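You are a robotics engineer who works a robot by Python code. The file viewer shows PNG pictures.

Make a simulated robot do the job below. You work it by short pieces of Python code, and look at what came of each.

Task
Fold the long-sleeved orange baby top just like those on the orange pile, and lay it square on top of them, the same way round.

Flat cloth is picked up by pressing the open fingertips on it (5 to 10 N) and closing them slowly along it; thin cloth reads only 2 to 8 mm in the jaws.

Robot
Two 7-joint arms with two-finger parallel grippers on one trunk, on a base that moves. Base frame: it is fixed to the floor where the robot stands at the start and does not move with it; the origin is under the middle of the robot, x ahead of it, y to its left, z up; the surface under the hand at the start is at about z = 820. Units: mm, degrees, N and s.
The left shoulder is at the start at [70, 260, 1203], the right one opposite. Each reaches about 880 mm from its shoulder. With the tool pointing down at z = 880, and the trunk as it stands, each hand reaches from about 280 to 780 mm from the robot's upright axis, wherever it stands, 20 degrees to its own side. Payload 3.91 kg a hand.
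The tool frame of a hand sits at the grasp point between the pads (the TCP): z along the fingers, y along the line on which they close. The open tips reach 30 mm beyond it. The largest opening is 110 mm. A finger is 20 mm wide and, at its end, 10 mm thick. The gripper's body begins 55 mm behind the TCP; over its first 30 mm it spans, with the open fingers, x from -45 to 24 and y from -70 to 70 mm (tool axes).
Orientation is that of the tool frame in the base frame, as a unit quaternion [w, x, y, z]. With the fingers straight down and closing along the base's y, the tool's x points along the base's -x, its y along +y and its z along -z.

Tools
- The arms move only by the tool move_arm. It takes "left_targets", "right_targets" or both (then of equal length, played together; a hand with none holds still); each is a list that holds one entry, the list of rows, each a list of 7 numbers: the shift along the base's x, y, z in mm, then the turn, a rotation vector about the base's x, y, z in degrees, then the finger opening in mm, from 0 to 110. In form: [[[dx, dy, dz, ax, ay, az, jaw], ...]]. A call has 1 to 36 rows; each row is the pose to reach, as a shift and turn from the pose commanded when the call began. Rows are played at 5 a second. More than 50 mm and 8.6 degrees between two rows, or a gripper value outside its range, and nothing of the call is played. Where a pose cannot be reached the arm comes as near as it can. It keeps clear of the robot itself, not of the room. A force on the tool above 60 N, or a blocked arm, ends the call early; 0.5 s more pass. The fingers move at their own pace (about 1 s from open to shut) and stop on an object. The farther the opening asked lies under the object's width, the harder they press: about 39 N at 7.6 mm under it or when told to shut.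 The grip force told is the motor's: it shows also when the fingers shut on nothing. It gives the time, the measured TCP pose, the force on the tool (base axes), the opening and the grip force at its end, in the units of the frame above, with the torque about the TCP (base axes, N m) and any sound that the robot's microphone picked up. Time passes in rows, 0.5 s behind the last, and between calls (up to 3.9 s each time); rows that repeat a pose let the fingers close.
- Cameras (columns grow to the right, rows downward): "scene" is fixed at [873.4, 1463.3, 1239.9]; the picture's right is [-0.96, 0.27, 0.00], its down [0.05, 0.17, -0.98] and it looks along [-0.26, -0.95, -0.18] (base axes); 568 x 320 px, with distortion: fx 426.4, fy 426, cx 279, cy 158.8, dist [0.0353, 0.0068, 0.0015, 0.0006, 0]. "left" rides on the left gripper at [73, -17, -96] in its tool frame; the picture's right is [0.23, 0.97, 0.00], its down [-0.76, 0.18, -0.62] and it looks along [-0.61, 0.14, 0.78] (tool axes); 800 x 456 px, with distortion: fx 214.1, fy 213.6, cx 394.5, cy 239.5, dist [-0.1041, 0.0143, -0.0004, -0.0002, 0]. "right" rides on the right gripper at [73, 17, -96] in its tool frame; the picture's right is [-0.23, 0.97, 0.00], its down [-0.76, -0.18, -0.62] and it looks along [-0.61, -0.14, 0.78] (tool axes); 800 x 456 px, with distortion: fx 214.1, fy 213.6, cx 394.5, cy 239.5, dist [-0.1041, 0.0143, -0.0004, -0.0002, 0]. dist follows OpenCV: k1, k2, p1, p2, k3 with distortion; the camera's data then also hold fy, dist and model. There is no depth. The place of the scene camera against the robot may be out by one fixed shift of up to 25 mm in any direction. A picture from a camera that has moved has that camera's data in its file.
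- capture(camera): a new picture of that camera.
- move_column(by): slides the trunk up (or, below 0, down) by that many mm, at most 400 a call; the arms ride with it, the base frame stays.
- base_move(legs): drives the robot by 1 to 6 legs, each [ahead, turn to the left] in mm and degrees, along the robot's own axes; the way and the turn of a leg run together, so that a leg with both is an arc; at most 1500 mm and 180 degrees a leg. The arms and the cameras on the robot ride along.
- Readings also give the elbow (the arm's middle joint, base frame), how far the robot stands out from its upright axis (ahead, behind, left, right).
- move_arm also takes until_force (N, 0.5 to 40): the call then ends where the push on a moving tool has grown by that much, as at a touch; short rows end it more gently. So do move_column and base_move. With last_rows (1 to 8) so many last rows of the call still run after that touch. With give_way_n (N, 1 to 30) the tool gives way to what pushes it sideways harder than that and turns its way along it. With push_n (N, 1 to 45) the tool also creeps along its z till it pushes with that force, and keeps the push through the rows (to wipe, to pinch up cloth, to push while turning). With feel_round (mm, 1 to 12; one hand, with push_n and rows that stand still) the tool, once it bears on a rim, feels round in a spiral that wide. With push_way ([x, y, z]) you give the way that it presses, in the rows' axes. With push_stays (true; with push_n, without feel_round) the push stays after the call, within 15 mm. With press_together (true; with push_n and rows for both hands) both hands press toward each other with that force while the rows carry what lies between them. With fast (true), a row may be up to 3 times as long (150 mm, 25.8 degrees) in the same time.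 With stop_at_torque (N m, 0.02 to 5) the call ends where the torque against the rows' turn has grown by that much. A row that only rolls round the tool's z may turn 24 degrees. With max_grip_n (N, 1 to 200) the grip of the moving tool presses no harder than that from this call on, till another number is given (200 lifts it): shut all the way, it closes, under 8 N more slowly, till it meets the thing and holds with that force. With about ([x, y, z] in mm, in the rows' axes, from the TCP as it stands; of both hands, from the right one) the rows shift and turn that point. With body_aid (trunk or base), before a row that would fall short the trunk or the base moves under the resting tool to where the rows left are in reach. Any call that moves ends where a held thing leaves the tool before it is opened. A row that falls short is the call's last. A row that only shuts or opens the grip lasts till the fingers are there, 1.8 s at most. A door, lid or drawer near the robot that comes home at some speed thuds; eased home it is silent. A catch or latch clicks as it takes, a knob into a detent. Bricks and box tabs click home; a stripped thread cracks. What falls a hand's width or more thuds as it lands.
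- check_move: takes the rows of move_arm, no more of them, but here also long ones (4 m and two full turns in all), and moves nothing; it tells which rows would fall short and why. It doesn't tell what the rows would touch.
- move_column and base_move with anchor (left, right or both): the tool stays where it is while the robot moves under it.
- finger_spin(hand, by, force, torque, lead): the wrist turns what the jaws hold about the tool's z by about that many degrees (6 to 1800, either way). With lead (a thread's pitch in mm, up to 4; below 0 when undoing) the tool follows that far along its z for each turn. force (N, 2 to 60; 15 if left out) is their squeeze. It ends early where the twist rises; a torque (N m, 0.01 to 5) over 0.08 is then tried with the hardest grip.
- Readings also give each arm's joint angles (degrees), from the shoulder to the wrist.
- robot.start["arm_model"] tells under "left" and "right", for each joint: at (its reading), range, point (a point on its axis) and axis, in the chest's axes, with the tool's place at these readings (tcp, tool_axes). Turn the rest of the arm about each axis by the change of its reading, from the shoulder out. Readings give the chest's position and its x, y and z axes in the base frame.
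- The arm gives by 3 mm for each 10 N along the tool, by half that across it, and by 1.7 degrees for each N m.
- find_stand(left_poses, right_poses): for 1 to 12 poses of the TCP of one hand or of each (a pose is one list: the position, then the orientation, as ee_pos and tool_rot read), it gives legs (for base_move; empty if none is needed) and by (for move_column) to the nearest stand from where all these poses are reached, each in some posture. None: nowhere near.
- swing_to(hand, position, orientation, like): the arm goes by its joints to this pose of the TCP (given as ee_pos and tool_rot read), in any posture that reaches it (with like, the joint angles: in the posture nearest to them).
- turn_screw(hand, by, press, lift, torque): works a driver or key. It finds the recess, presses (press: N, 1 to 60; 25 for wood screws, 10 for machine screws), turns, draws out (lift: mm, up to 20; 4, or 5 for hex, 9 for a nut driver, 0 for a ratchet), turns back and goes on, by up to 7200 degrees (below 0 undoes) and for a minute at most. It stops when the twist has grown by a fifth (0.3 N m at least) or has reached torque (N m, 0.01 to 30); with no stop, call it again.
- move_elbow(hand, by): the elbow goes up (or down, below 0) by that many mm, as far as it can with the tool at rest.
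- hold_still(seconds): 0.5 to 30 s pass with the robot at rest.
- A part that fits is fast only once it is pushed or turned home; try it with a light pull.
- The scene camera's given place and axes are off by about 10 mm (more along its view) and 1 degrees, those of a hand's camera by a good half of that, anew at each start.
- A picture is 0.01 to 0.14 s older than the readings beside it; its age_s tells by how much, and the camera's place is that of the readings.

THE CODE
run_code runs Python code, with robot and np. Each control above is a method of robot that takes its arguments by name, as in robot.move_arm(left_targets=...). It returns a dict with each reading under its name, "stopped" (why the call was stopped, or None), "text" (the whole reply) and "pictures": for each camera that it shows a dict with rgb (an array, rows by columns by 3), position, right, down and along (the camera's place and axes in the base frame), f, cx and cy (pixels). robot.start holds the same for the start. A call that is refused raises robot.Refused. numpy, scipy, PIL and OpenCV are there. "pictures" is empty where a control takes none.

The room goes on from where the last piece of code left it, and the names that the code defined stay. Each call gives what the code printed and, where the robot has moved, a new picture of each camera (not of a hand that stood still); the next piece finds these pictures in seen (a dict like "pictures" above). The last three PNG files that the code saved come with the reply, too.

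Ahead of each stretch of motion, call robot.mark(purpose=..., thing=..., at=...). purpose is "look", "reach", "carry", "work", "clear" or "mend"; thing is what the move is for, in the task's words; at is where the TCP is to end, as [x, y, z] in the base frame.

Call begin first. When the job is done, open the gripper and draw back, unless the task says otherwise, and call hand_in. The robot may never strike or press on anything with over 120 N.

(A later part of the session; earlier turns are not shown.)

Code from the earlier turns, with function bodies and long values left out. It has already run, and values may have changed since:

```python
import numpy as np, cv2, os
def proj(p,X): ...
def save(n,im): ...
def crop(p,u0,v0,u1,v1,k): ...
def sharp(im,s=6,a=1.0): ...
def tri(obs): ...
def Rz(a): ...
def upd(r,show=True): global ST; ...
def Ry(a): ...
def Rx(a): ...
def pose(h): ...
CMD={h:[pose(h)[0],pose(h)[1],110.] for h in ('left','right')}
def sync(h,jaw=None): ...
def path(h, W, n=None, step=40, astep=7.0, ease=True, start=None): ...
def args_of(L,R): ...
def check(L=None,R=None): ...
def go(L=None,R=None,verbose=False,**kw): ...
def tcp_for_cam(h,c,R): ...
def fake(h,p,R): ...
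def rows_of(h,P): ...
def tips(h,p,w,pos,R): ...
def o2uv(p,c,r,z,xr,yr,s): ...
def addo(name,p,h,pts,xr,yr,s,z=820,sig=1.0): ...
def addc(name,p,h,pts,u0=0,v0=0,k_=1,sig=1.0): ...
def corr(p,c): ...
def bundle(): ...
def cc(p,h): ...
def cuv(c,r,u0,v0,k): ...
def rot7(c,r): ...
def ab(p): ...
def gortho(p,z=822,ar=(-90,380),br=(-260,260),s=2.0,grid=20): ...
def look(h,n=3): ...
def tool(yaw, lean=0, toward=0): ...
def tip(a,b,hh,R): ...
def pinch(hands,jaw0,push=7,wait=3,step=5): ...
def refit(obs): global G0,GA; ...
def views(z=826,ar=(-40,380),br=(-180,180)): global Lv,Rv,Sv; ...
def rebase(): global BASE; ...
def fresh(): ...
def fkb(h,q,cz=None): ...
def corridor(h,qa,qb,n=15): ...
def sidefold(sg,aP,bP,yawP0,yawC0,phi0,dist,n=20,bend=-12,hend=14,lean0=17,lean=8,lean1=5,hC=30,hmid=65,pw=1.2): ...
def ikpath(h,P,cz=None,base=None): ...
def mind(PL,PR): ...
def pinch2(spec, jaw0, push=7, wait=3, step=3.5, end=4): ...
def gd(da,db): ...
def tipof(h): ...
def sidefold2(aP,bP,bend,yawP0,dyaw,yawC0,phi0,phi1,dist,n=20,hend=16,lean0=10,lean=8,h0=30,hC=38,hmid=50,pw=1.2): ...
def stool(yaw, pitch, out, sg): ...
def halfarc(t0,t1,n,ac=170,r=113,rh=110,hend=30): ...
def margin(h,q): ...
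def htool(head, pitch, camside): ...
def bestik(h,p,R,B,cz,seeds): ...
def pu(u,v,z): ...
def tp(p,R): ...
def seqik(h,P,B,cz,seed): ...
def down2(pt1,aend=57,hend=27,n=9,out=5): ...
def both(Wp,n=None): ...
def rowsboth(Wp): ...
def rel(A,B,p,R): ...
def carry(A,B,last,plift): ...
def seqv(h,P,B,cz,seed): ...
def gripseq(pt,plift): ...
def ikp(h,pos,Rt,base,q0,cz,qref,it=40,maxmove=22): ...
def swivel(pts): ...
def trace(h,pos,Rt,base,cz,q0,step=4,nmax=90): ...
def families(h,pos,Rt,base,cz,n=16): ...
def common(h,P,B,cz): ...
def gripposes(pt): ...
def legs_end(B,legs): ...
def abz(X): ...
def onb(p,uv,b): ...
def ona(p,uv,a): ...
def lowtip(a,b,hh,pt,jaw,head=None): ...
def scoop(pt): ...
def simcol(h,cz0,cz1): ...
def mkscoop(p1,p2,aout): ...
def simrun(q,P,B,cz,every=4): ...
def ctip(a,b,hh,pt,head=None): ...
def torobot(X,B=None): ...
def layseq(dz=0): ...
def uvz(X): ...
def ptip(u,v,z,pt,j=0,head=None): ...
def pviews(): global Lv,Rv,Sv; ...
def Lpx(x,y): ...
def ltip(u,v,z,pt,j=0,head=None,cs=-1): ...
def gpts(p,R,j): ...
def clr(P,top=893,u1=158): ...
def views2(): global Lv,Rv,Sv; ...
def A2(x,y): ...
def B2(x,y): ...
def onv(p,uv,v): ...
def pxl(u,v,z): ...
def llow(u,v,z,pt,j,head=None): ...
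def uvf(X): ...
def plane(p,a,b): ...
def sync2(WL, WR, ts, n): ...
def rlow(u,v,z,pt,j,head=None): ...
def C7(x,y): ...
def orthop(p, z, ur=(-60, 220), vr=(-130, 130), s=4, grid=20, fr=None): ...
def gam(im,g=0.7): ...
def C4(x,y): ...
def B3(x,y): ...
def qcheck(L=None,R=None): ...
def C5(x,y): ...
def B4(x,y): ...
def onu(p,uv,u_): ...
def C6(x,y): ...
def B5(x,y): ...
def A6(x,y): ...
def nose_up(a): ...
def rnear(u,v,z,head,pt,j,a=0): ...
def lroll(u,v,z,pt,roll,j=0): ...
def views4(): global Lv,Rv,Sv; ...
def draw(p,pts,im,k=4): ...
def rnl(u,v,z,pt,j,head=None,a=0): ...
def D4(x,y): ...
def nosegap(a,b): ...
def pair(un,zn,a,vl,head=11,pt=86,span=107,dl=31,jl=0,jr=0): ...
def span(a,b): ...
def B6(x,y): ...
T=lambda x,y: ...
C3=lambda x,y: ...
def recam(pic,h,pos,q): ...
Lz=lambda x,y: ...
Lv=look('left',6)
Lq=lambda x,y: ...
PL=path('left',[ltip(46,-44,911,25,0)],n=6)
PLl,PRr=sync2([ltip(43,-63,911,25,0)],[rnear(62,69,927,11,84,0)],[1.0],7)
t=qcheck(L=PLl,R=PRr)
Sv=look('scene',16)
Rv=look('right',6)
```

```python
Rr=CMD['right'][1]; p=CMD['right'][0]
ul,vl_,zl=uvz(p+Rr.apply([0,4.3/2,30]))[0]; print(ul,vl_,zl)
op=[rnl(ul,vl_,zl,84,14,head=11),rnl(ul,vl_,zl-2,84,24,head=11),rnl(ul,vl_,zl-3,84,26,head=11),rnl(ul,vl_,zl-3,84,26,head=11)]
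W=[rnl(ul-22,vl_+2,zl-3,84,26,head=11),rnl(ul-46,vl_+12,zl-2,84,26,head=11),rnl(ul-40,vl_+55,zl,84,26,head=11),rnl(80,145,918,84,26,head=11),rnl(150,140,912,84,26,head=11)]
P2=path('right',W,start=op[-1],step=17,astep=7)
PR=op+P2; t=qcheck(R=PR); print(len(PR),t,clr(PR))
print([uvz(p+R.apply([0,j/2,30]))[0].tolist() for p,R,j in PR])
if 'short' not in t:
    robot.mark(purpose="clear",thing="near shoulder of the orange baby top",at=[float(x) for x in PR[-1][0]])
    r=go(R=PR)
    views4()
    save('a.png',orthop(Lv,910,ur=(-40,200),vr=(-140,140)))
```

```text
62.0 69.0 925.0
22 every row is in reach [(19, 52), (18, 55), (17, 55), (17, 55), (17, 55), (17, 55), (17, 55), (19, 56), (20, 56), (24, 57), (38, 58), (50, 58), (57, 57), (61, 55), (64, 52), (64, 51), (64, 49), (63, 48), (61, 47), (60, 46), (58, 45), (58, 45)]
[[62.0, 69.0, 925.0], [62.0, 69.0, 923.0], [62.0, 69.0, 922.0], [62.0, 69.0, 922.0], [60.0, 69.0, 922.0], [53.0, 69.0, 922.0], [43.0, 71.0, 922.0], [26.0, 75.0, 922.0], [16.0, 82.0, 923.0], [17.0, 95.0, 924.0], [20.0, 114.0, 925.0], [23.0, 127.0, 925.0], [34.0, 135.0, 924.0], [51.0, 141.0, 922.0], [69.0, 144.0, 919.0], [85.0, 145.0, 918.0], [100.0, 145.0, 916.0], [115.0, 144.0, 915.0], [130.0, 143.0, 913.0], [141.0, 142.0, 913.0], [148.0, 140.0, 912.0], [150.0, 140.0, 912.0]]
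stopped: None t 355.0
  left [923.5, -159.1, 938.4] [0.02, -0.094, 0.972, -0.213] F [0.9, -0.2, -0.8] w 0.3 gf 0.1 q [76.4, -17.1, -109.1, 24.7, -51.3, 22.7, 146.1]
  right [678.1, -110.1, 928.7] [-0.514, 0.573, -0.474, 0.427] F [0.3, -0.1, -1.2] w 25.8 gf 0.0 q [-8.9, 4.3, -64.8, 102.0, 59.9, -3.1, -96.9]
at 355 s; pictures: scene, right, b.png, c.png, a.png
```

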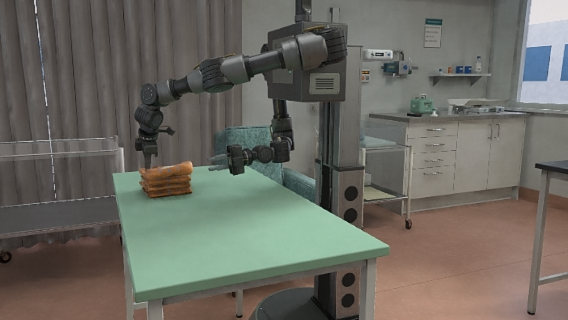

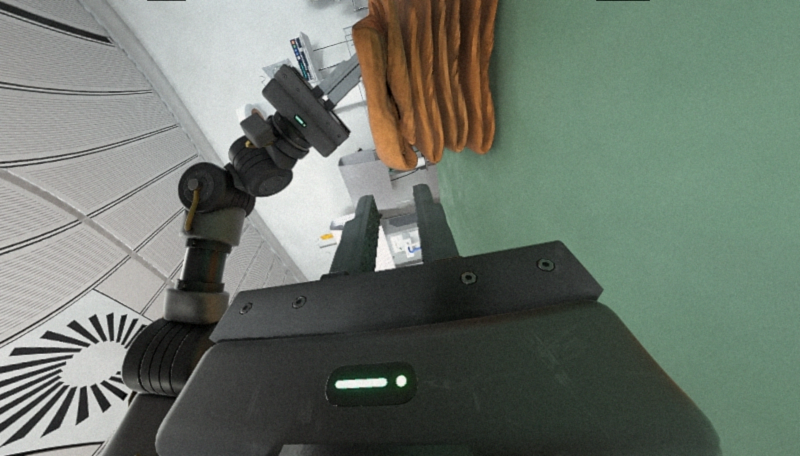

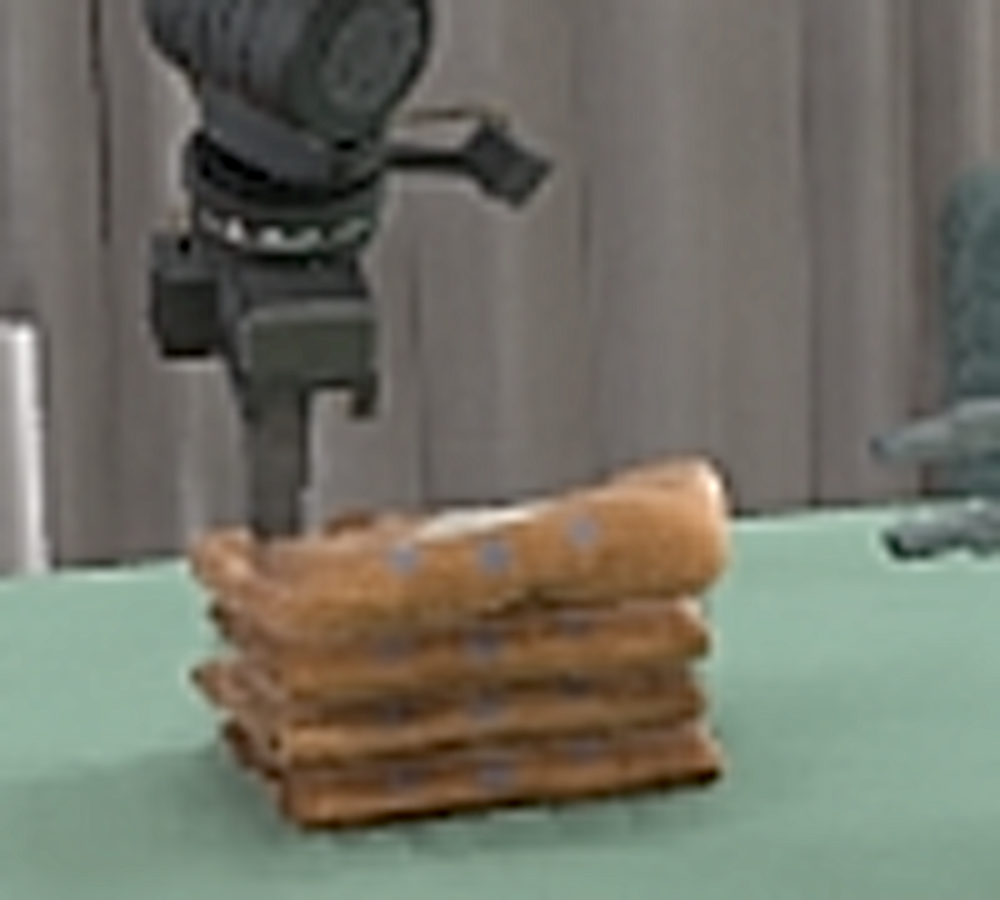

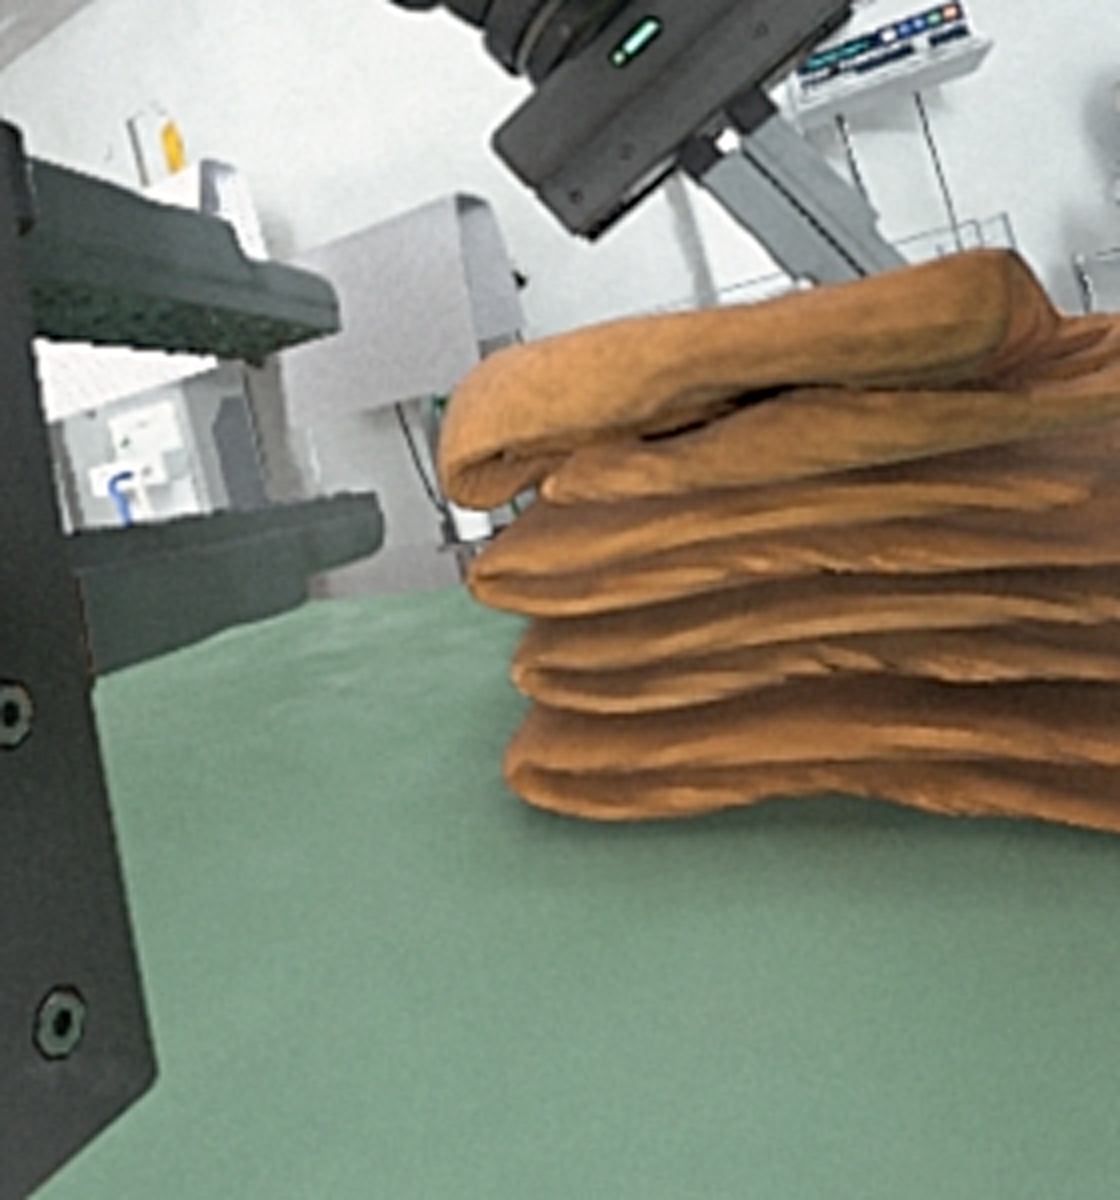

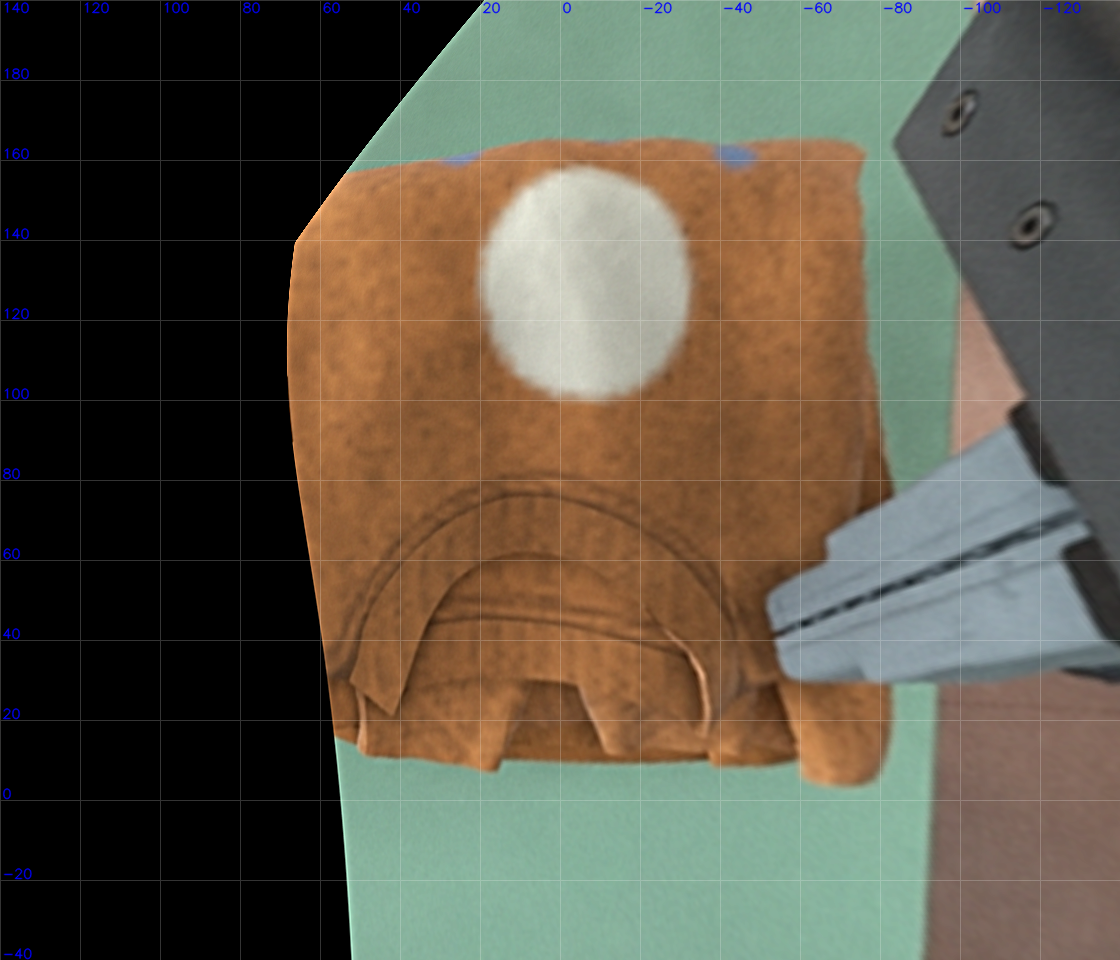

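```python
Sv=look('scene',16); Rv=look('right',8)
save('b.png',gam(sharp(crop(Sv,135,152,200,200,18),15,0.9),0.8))
save('c.png',gam(cv2.rotate(sharp(crop(Rv,365,80,455,180,14),13,0.8),cv2.ROTATE_90_CLOCKWISE),0.7))
print(uvz(Rv['position']))
for q in ((440,460),(480,370),(480,507),(540,490),(620,435),(780,390),(1005,250),(985,350),(470,580),(700,320)): print(q,onv(Rv,A2(*q),78))
X,e=tri([(Rv,A2(1000,252)),(Sv,B5(700,462))]); print(uvz(X),e)
X,e=tri([(Rv,A2(445,460)),(Sv,B5(727,545))]); print(uvz(X),e)
X,e=tri([(Rv,A2(470,580)),(Sv,B5(708,645))]); print(uvz(X),e)
```

```text
[[ 82. 270. 924.]]
(440, 460) [151.0, 78.0, 910.0]
(480, 370) [137.0, 78.0, 928.0]
(480, 507) [145.0, 78.0, 898.0]
(540, 490) [131.0, 78.0, 899.0]
(620, 435) [112.0, 78.0, 908.0]
(780, 390) [82.0, 78.0, 910.0]
(1005, 250) [43.0, 78.0, 925.0]
(985, 350) [50.0, 78.0, 909.0]
(470, 580) [151.0, 78.0, 882.0]
(700, 320) [92.0, 78.0, 926.0]
[[ 47.  95. 923.]] [array([ 2.1, -0.1]), array([-0. , -0.3])]
[[150.  77. 910.]] [array([-0.1, -0. ]), array([-0.,  0.])]
[[156.  66. 877.]] [array([2.4, 0.4]), array([-0.3, -0.6])]
at 355 s; pictures: b.png, c.png
```

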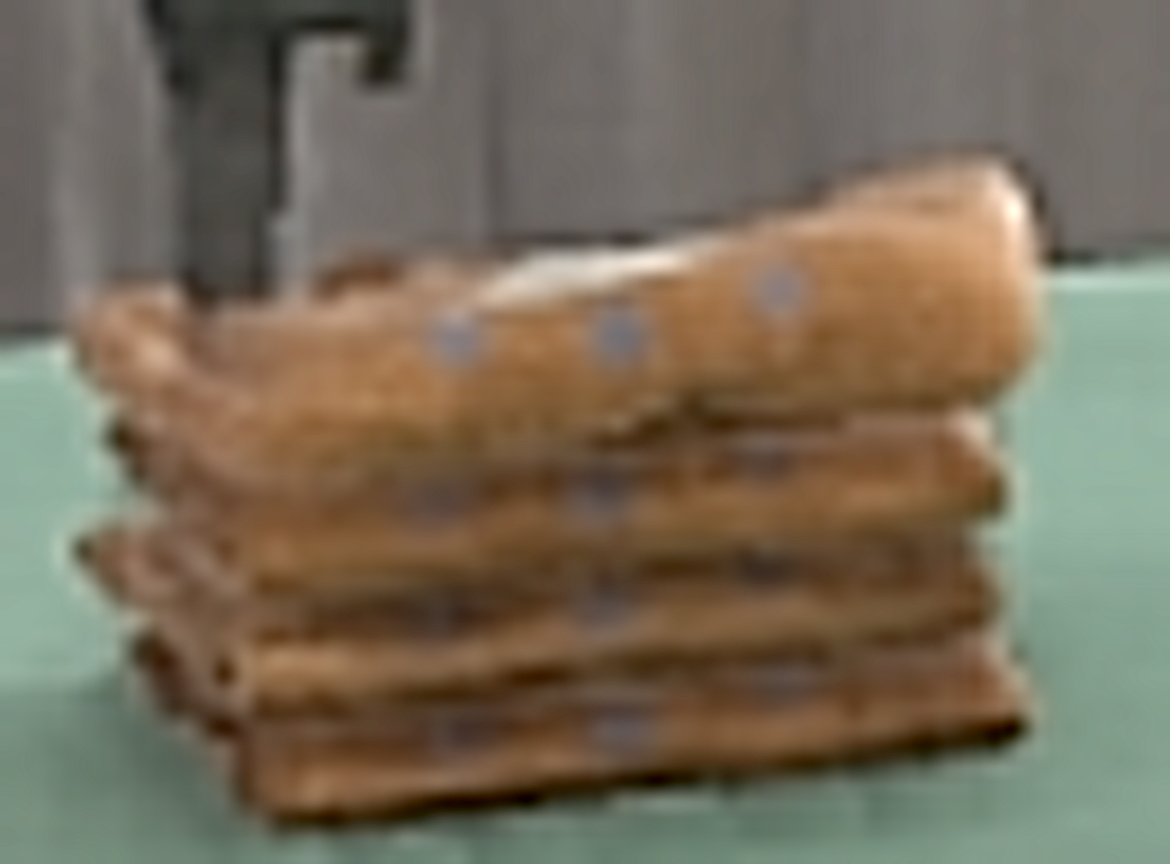

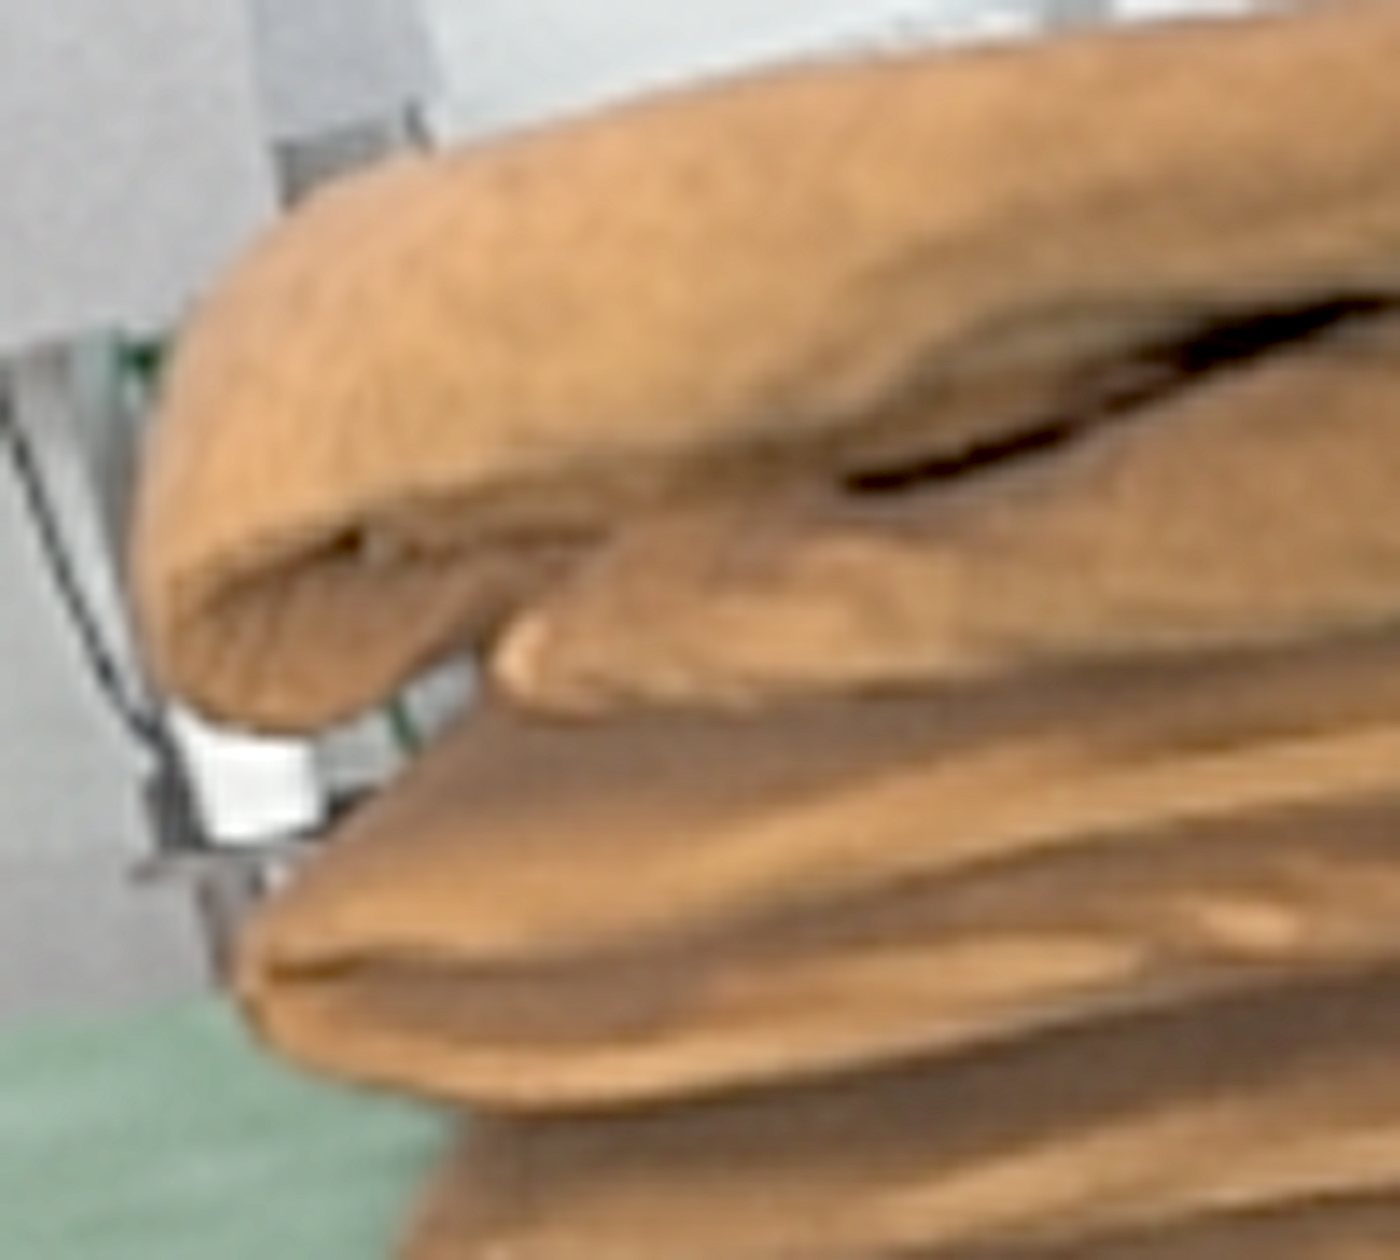

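```python
PL=path('left',[ltip(44,-63,935,25,0),ltip(55,-58,975,22,35),ltip(62,-55,1000,18,70)],step=22)
t=qcheck(L=PL); print(len(PL),t)
if 'short' not in t:
    robot.mark(purpose="clear",thing="folded orange baby top",at=[float(x) for x in PL[-1][0]])
    r=go(L=PL)
    views4(); Lv=look('left',6)
    save('a.png',orthop(Lv,912,ur=(-40,200),vr=(-140,140))); print(uvz(Lv['position']))
```

```text
7 every row is in reach
stopped: None t 356.9
  left [912.4, -145.0, 1028.4] [0.016, -0.093, 0.983, -0.155] F [0.7, -0.1, -0.9] w 70.2 gf 0.1 q [86.2, -11.6, -99.0, 41.4, -66.1, 12.7, 151.0]
  right [678.2, -110.3, 928.5] [-0.513, 0.574, -0.475, 0.426] F [-0.1, -0.1, -1.4] w 25.8 gf 0.0 q [-8.9, 4.4, -64.8, 102.1, 59.9, -3.1, -96.9]
[[  77.   27. 1131.]]
at 357 s; pictures: scene, left, b.png, c.png, a.png
```

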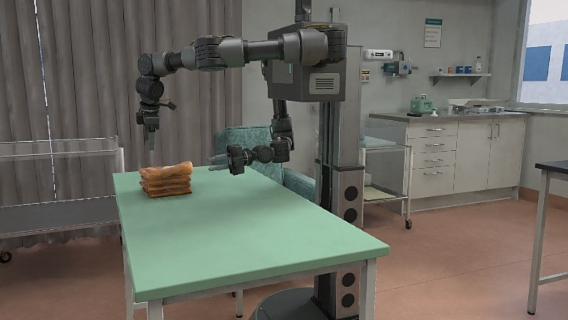

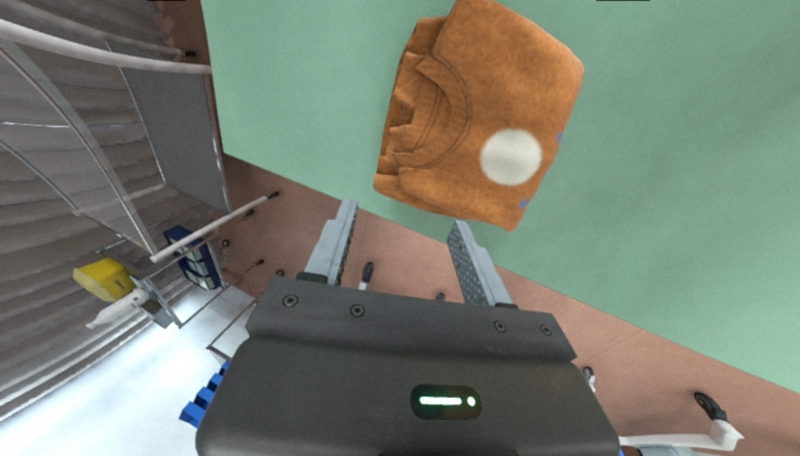

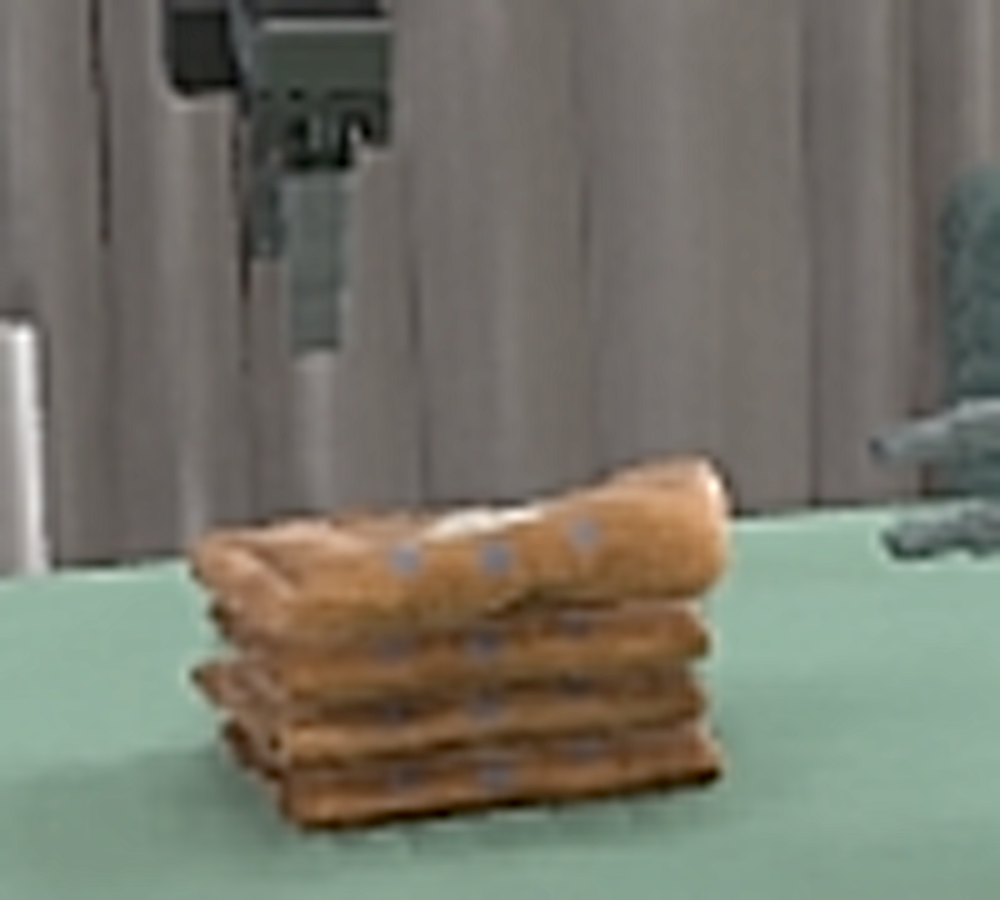

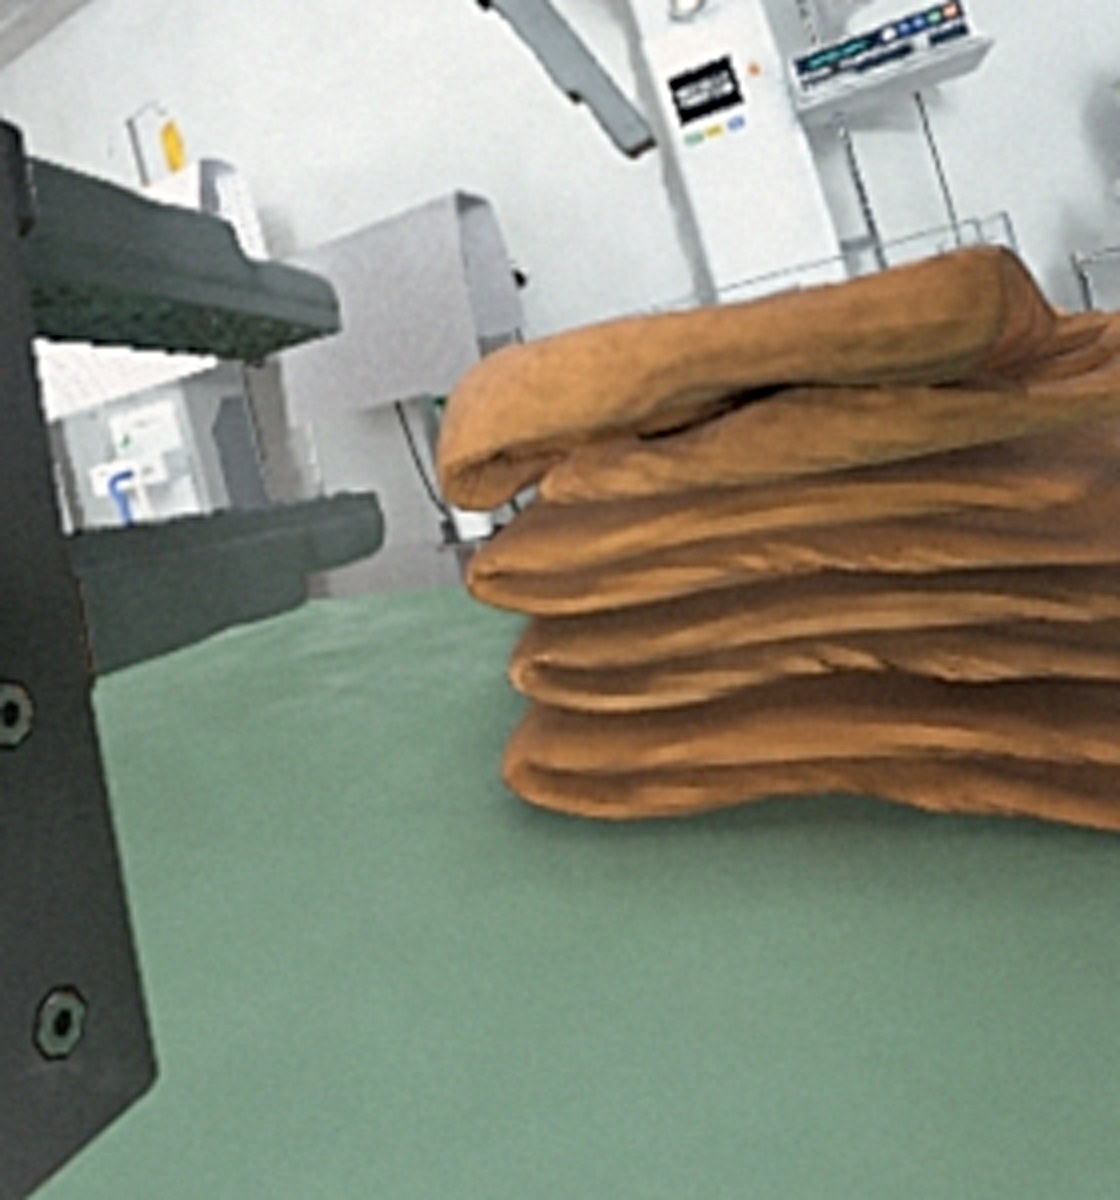

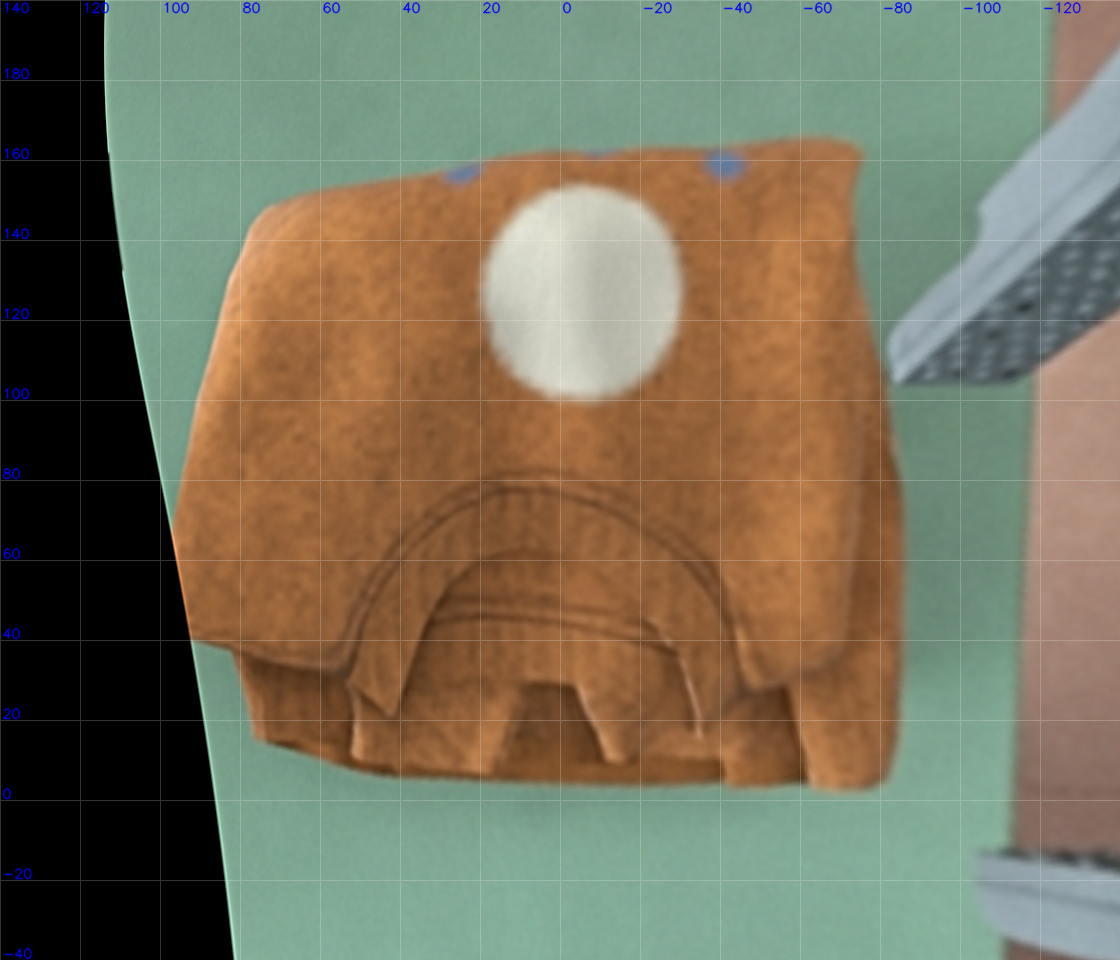

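```python
O=lambda u,v: proj(Lv,pu(u,v,912))[0]
for name,a,b in (('edge u=66',O(66,97),(850,335)),('edge u=100',O(100,91),(660,375)),('corner',O(41,92),(1003,300))):
    X,e=tri([(Lv,a),(Rv,A2(*b))]); print(name,uvz(X),e)
JL=20
WL=[llow(62,-52,960,22,40),llow(50,-48,930,25,JL),llow(49,-48,910.5,25,JL)]
WR=[rnl(110,135,916,84,26,head=11),rnl(68,120,920,84,26,head=11),rnl(64,103,920,84,26,head=11)]
PLl,PRr=sync2(WL,WR,[0.4,0.72,1.0],12)
print(qcheck(L=PLl,R=PRr)); print(clr(PLl)); print(clr(PRr))
print(qcheck(L=PLl+[llow(50,-60,910.5,25,JL)],R=PRr+[rnl(60,77,916,84,26,head=11)]))
```

```text
edge u=66 [[ 68.  95. 917.]] [array([2.3, 0.8]), array([-0.9, -2.9])]
edge u=100 [[100.  89. 918.]] [array([0.9, 0.1]), array([-0.1, -0.8])]
corner [[ 45.  90. 917.]] [array([3.3, 1.8]), array([-2. , -4.6])]
every row is in reach
[(92, 166), (87, 161), (80, 154), (72, 146), (64, 138), (54, 128), (43, 117), (34, 108), (25, 99), (18, 92), (14, 88), (13, 87)]
[(58, 45), (58, 46), (58, 47), (56, 48), (54, 49), (52, 51), (47, 52), (42, 53), (36, 53), (31, 53), (27, 53), (27, 53)]
every row is in reach
at 357 s; pictures: scene
```

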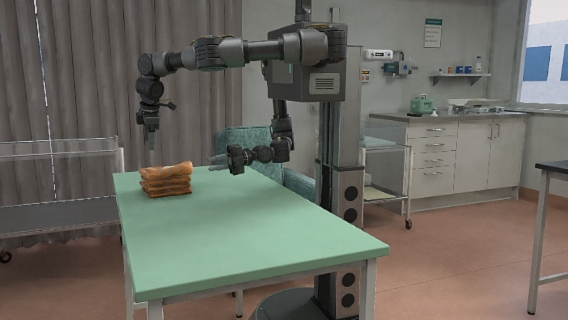

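```python
N=7; e=(1-np.cos(np.linspace(0,np.pi,N+1)[1:]))/2
L2=[llow(49+1*s,-48-12*s,910.5,25,JL) for s in e]
R2_=[rnl(64-4*s,103-28*s,920-3*s,84,26,head=11) for s in e]
robot.mark(purpose="work",thing="shoulders of the folded orange baby top, squared on the pile",at=[float(x) for x in R2_[-1][0]])
r=go(L=PLl+L2,R=PRr+R2_,max_grip_n=200)
views4()
save('a.png',orthop(Lv,910,ur=(-40,200),vr=(-140,140)))
```

```text
stopped: None t 361.2
  left [919.9, -161.7, 941.9] [0.02, -0.093, 0.972, -0.215] F [0.7, -0.5, -0.8] w 20.3 gf 0.1 q [76.6, -15.3, -105.9, 28.7, -52.2, 19.0, 146.1]
  right [758.6, -186.7, 933.7] [-0.513, 0.574, -0.475, 0.426] F [0.1, 0.2, -1.4] w 25.8 gf 0.1 q [-1.5, 15.2, -58.6, 105.2, 54.1, -12.4, -87.3]
at 361 s; pictures: scene, right, left, b.png, c.png, a.png
```

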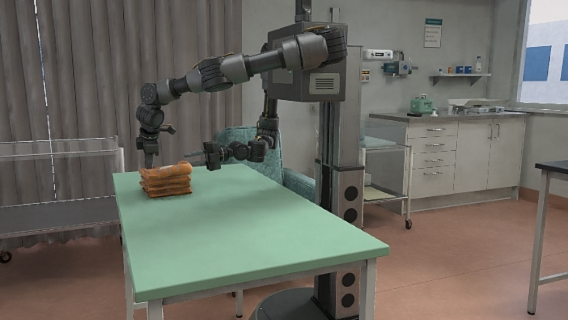

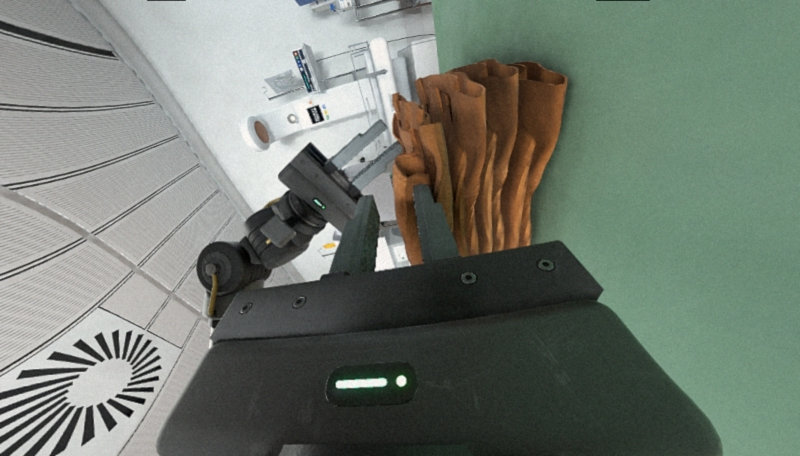

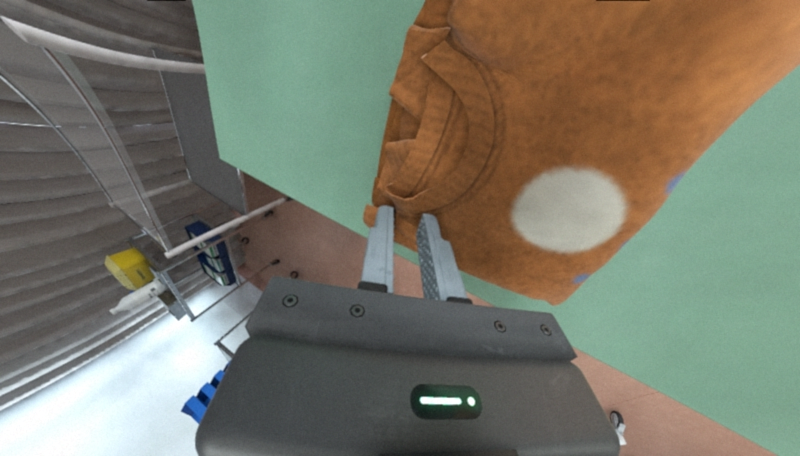

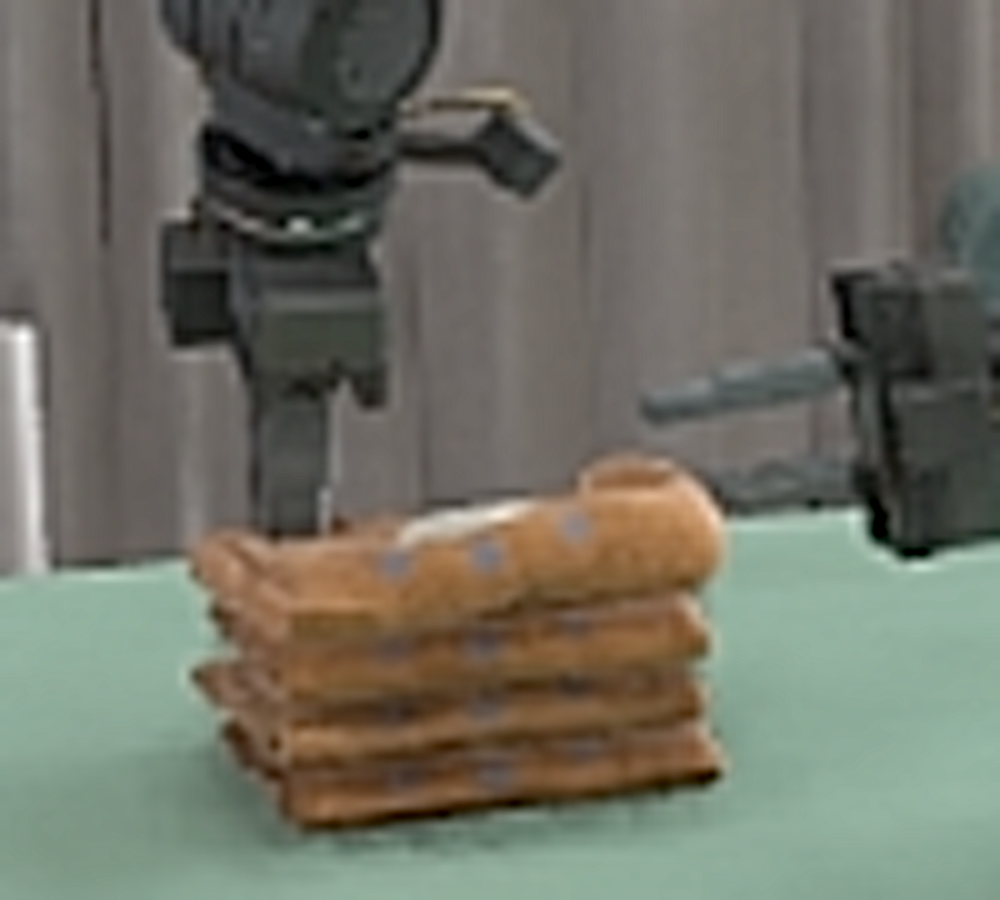

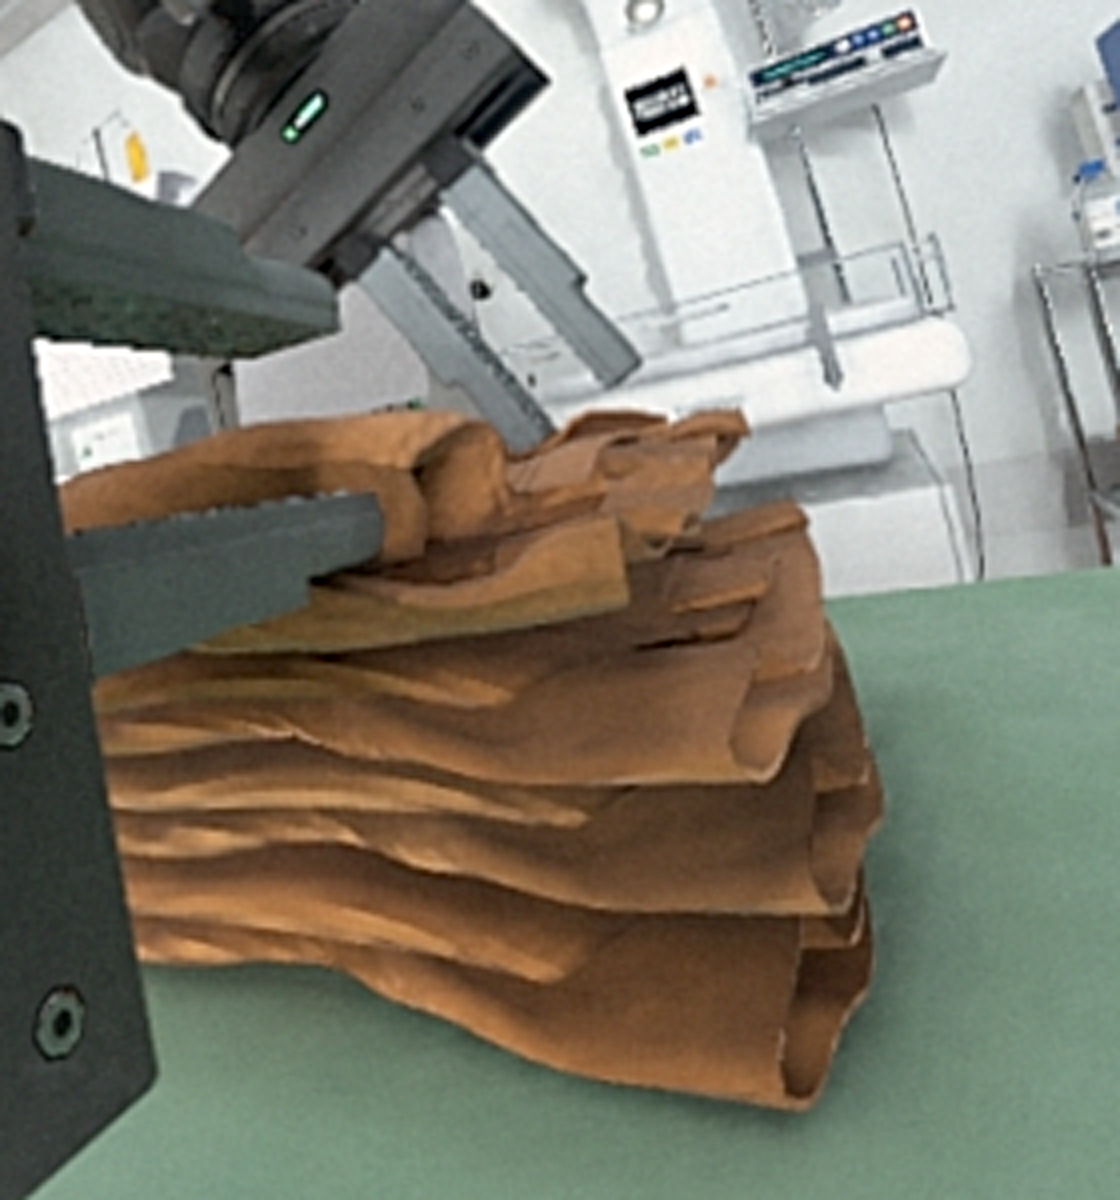

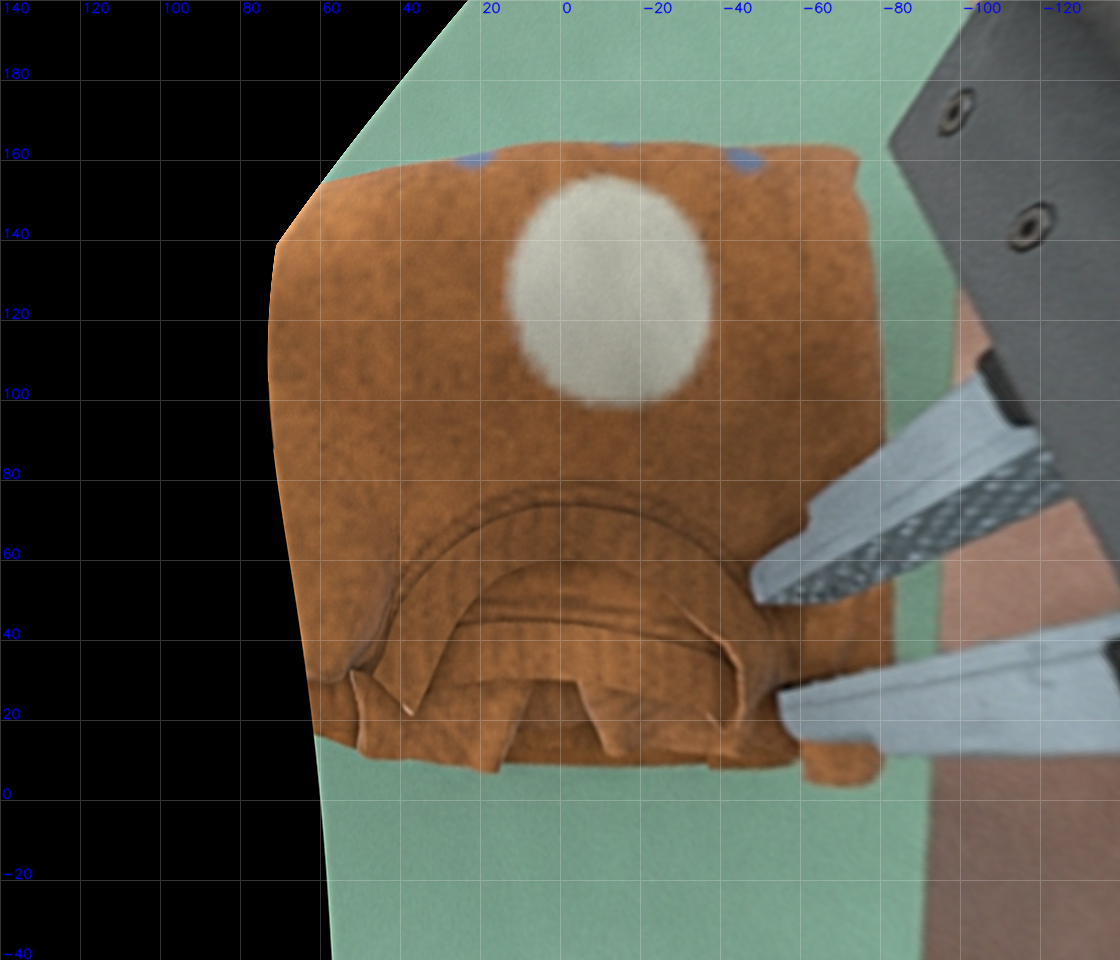

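```python
WL=[llow(51,-60,930,25,22),ltip(55,-54,975,22,50),ltip(64,-44,1020,18,80)]
WR=[rnl(60,100,918,84,26,head=11),rnl(80,140,925,82,45,head=11),rnl(125,175,935,80,70,head=11)]
PLl,PRr=sync2(WL,WR,[0.3,0.65,1.0],10)
t=qcheck(L=PLl,R=PRr); print(t)
if 'short' not in t:
    robot.mark(purpose="clear",thing="folded orange baby top on the pile",at=[float(x) for x in PLl[-1][0]])
    r=go(L=PLl,R=PRr)
    views4(); Lv=look('left',6)
    save('a.png',orthop(Lv,912,ur=(-40,200),vr=(-140,140))); print(uvz(Lv['position']))
```

```text
every row is in reach
stopped: None t 364.0
  left [901.5, -144.9, 1048.2] [0.016, -0.095, 0.983, -0.156] F [1.0, -0.4, -1.2] w 80.0 gf 0.0 q [87.5, -8.7, -95.4, 49.0, -68.3, 9.2, 154.8]
  right [653.3, -140.2, 974.8] [-0.496, 0.59, -0.488, 0.409] F [0.0, 0.2, -0.9] w 70.8 gf 0.0 q [-13.5, 7.3, -65.1, 118.9, 61.7, -10.1, -109.1]
[[  79.   37. 1151.]]
at 364 s; pictures: scene, right, left, b.png, c.png, a.png
```

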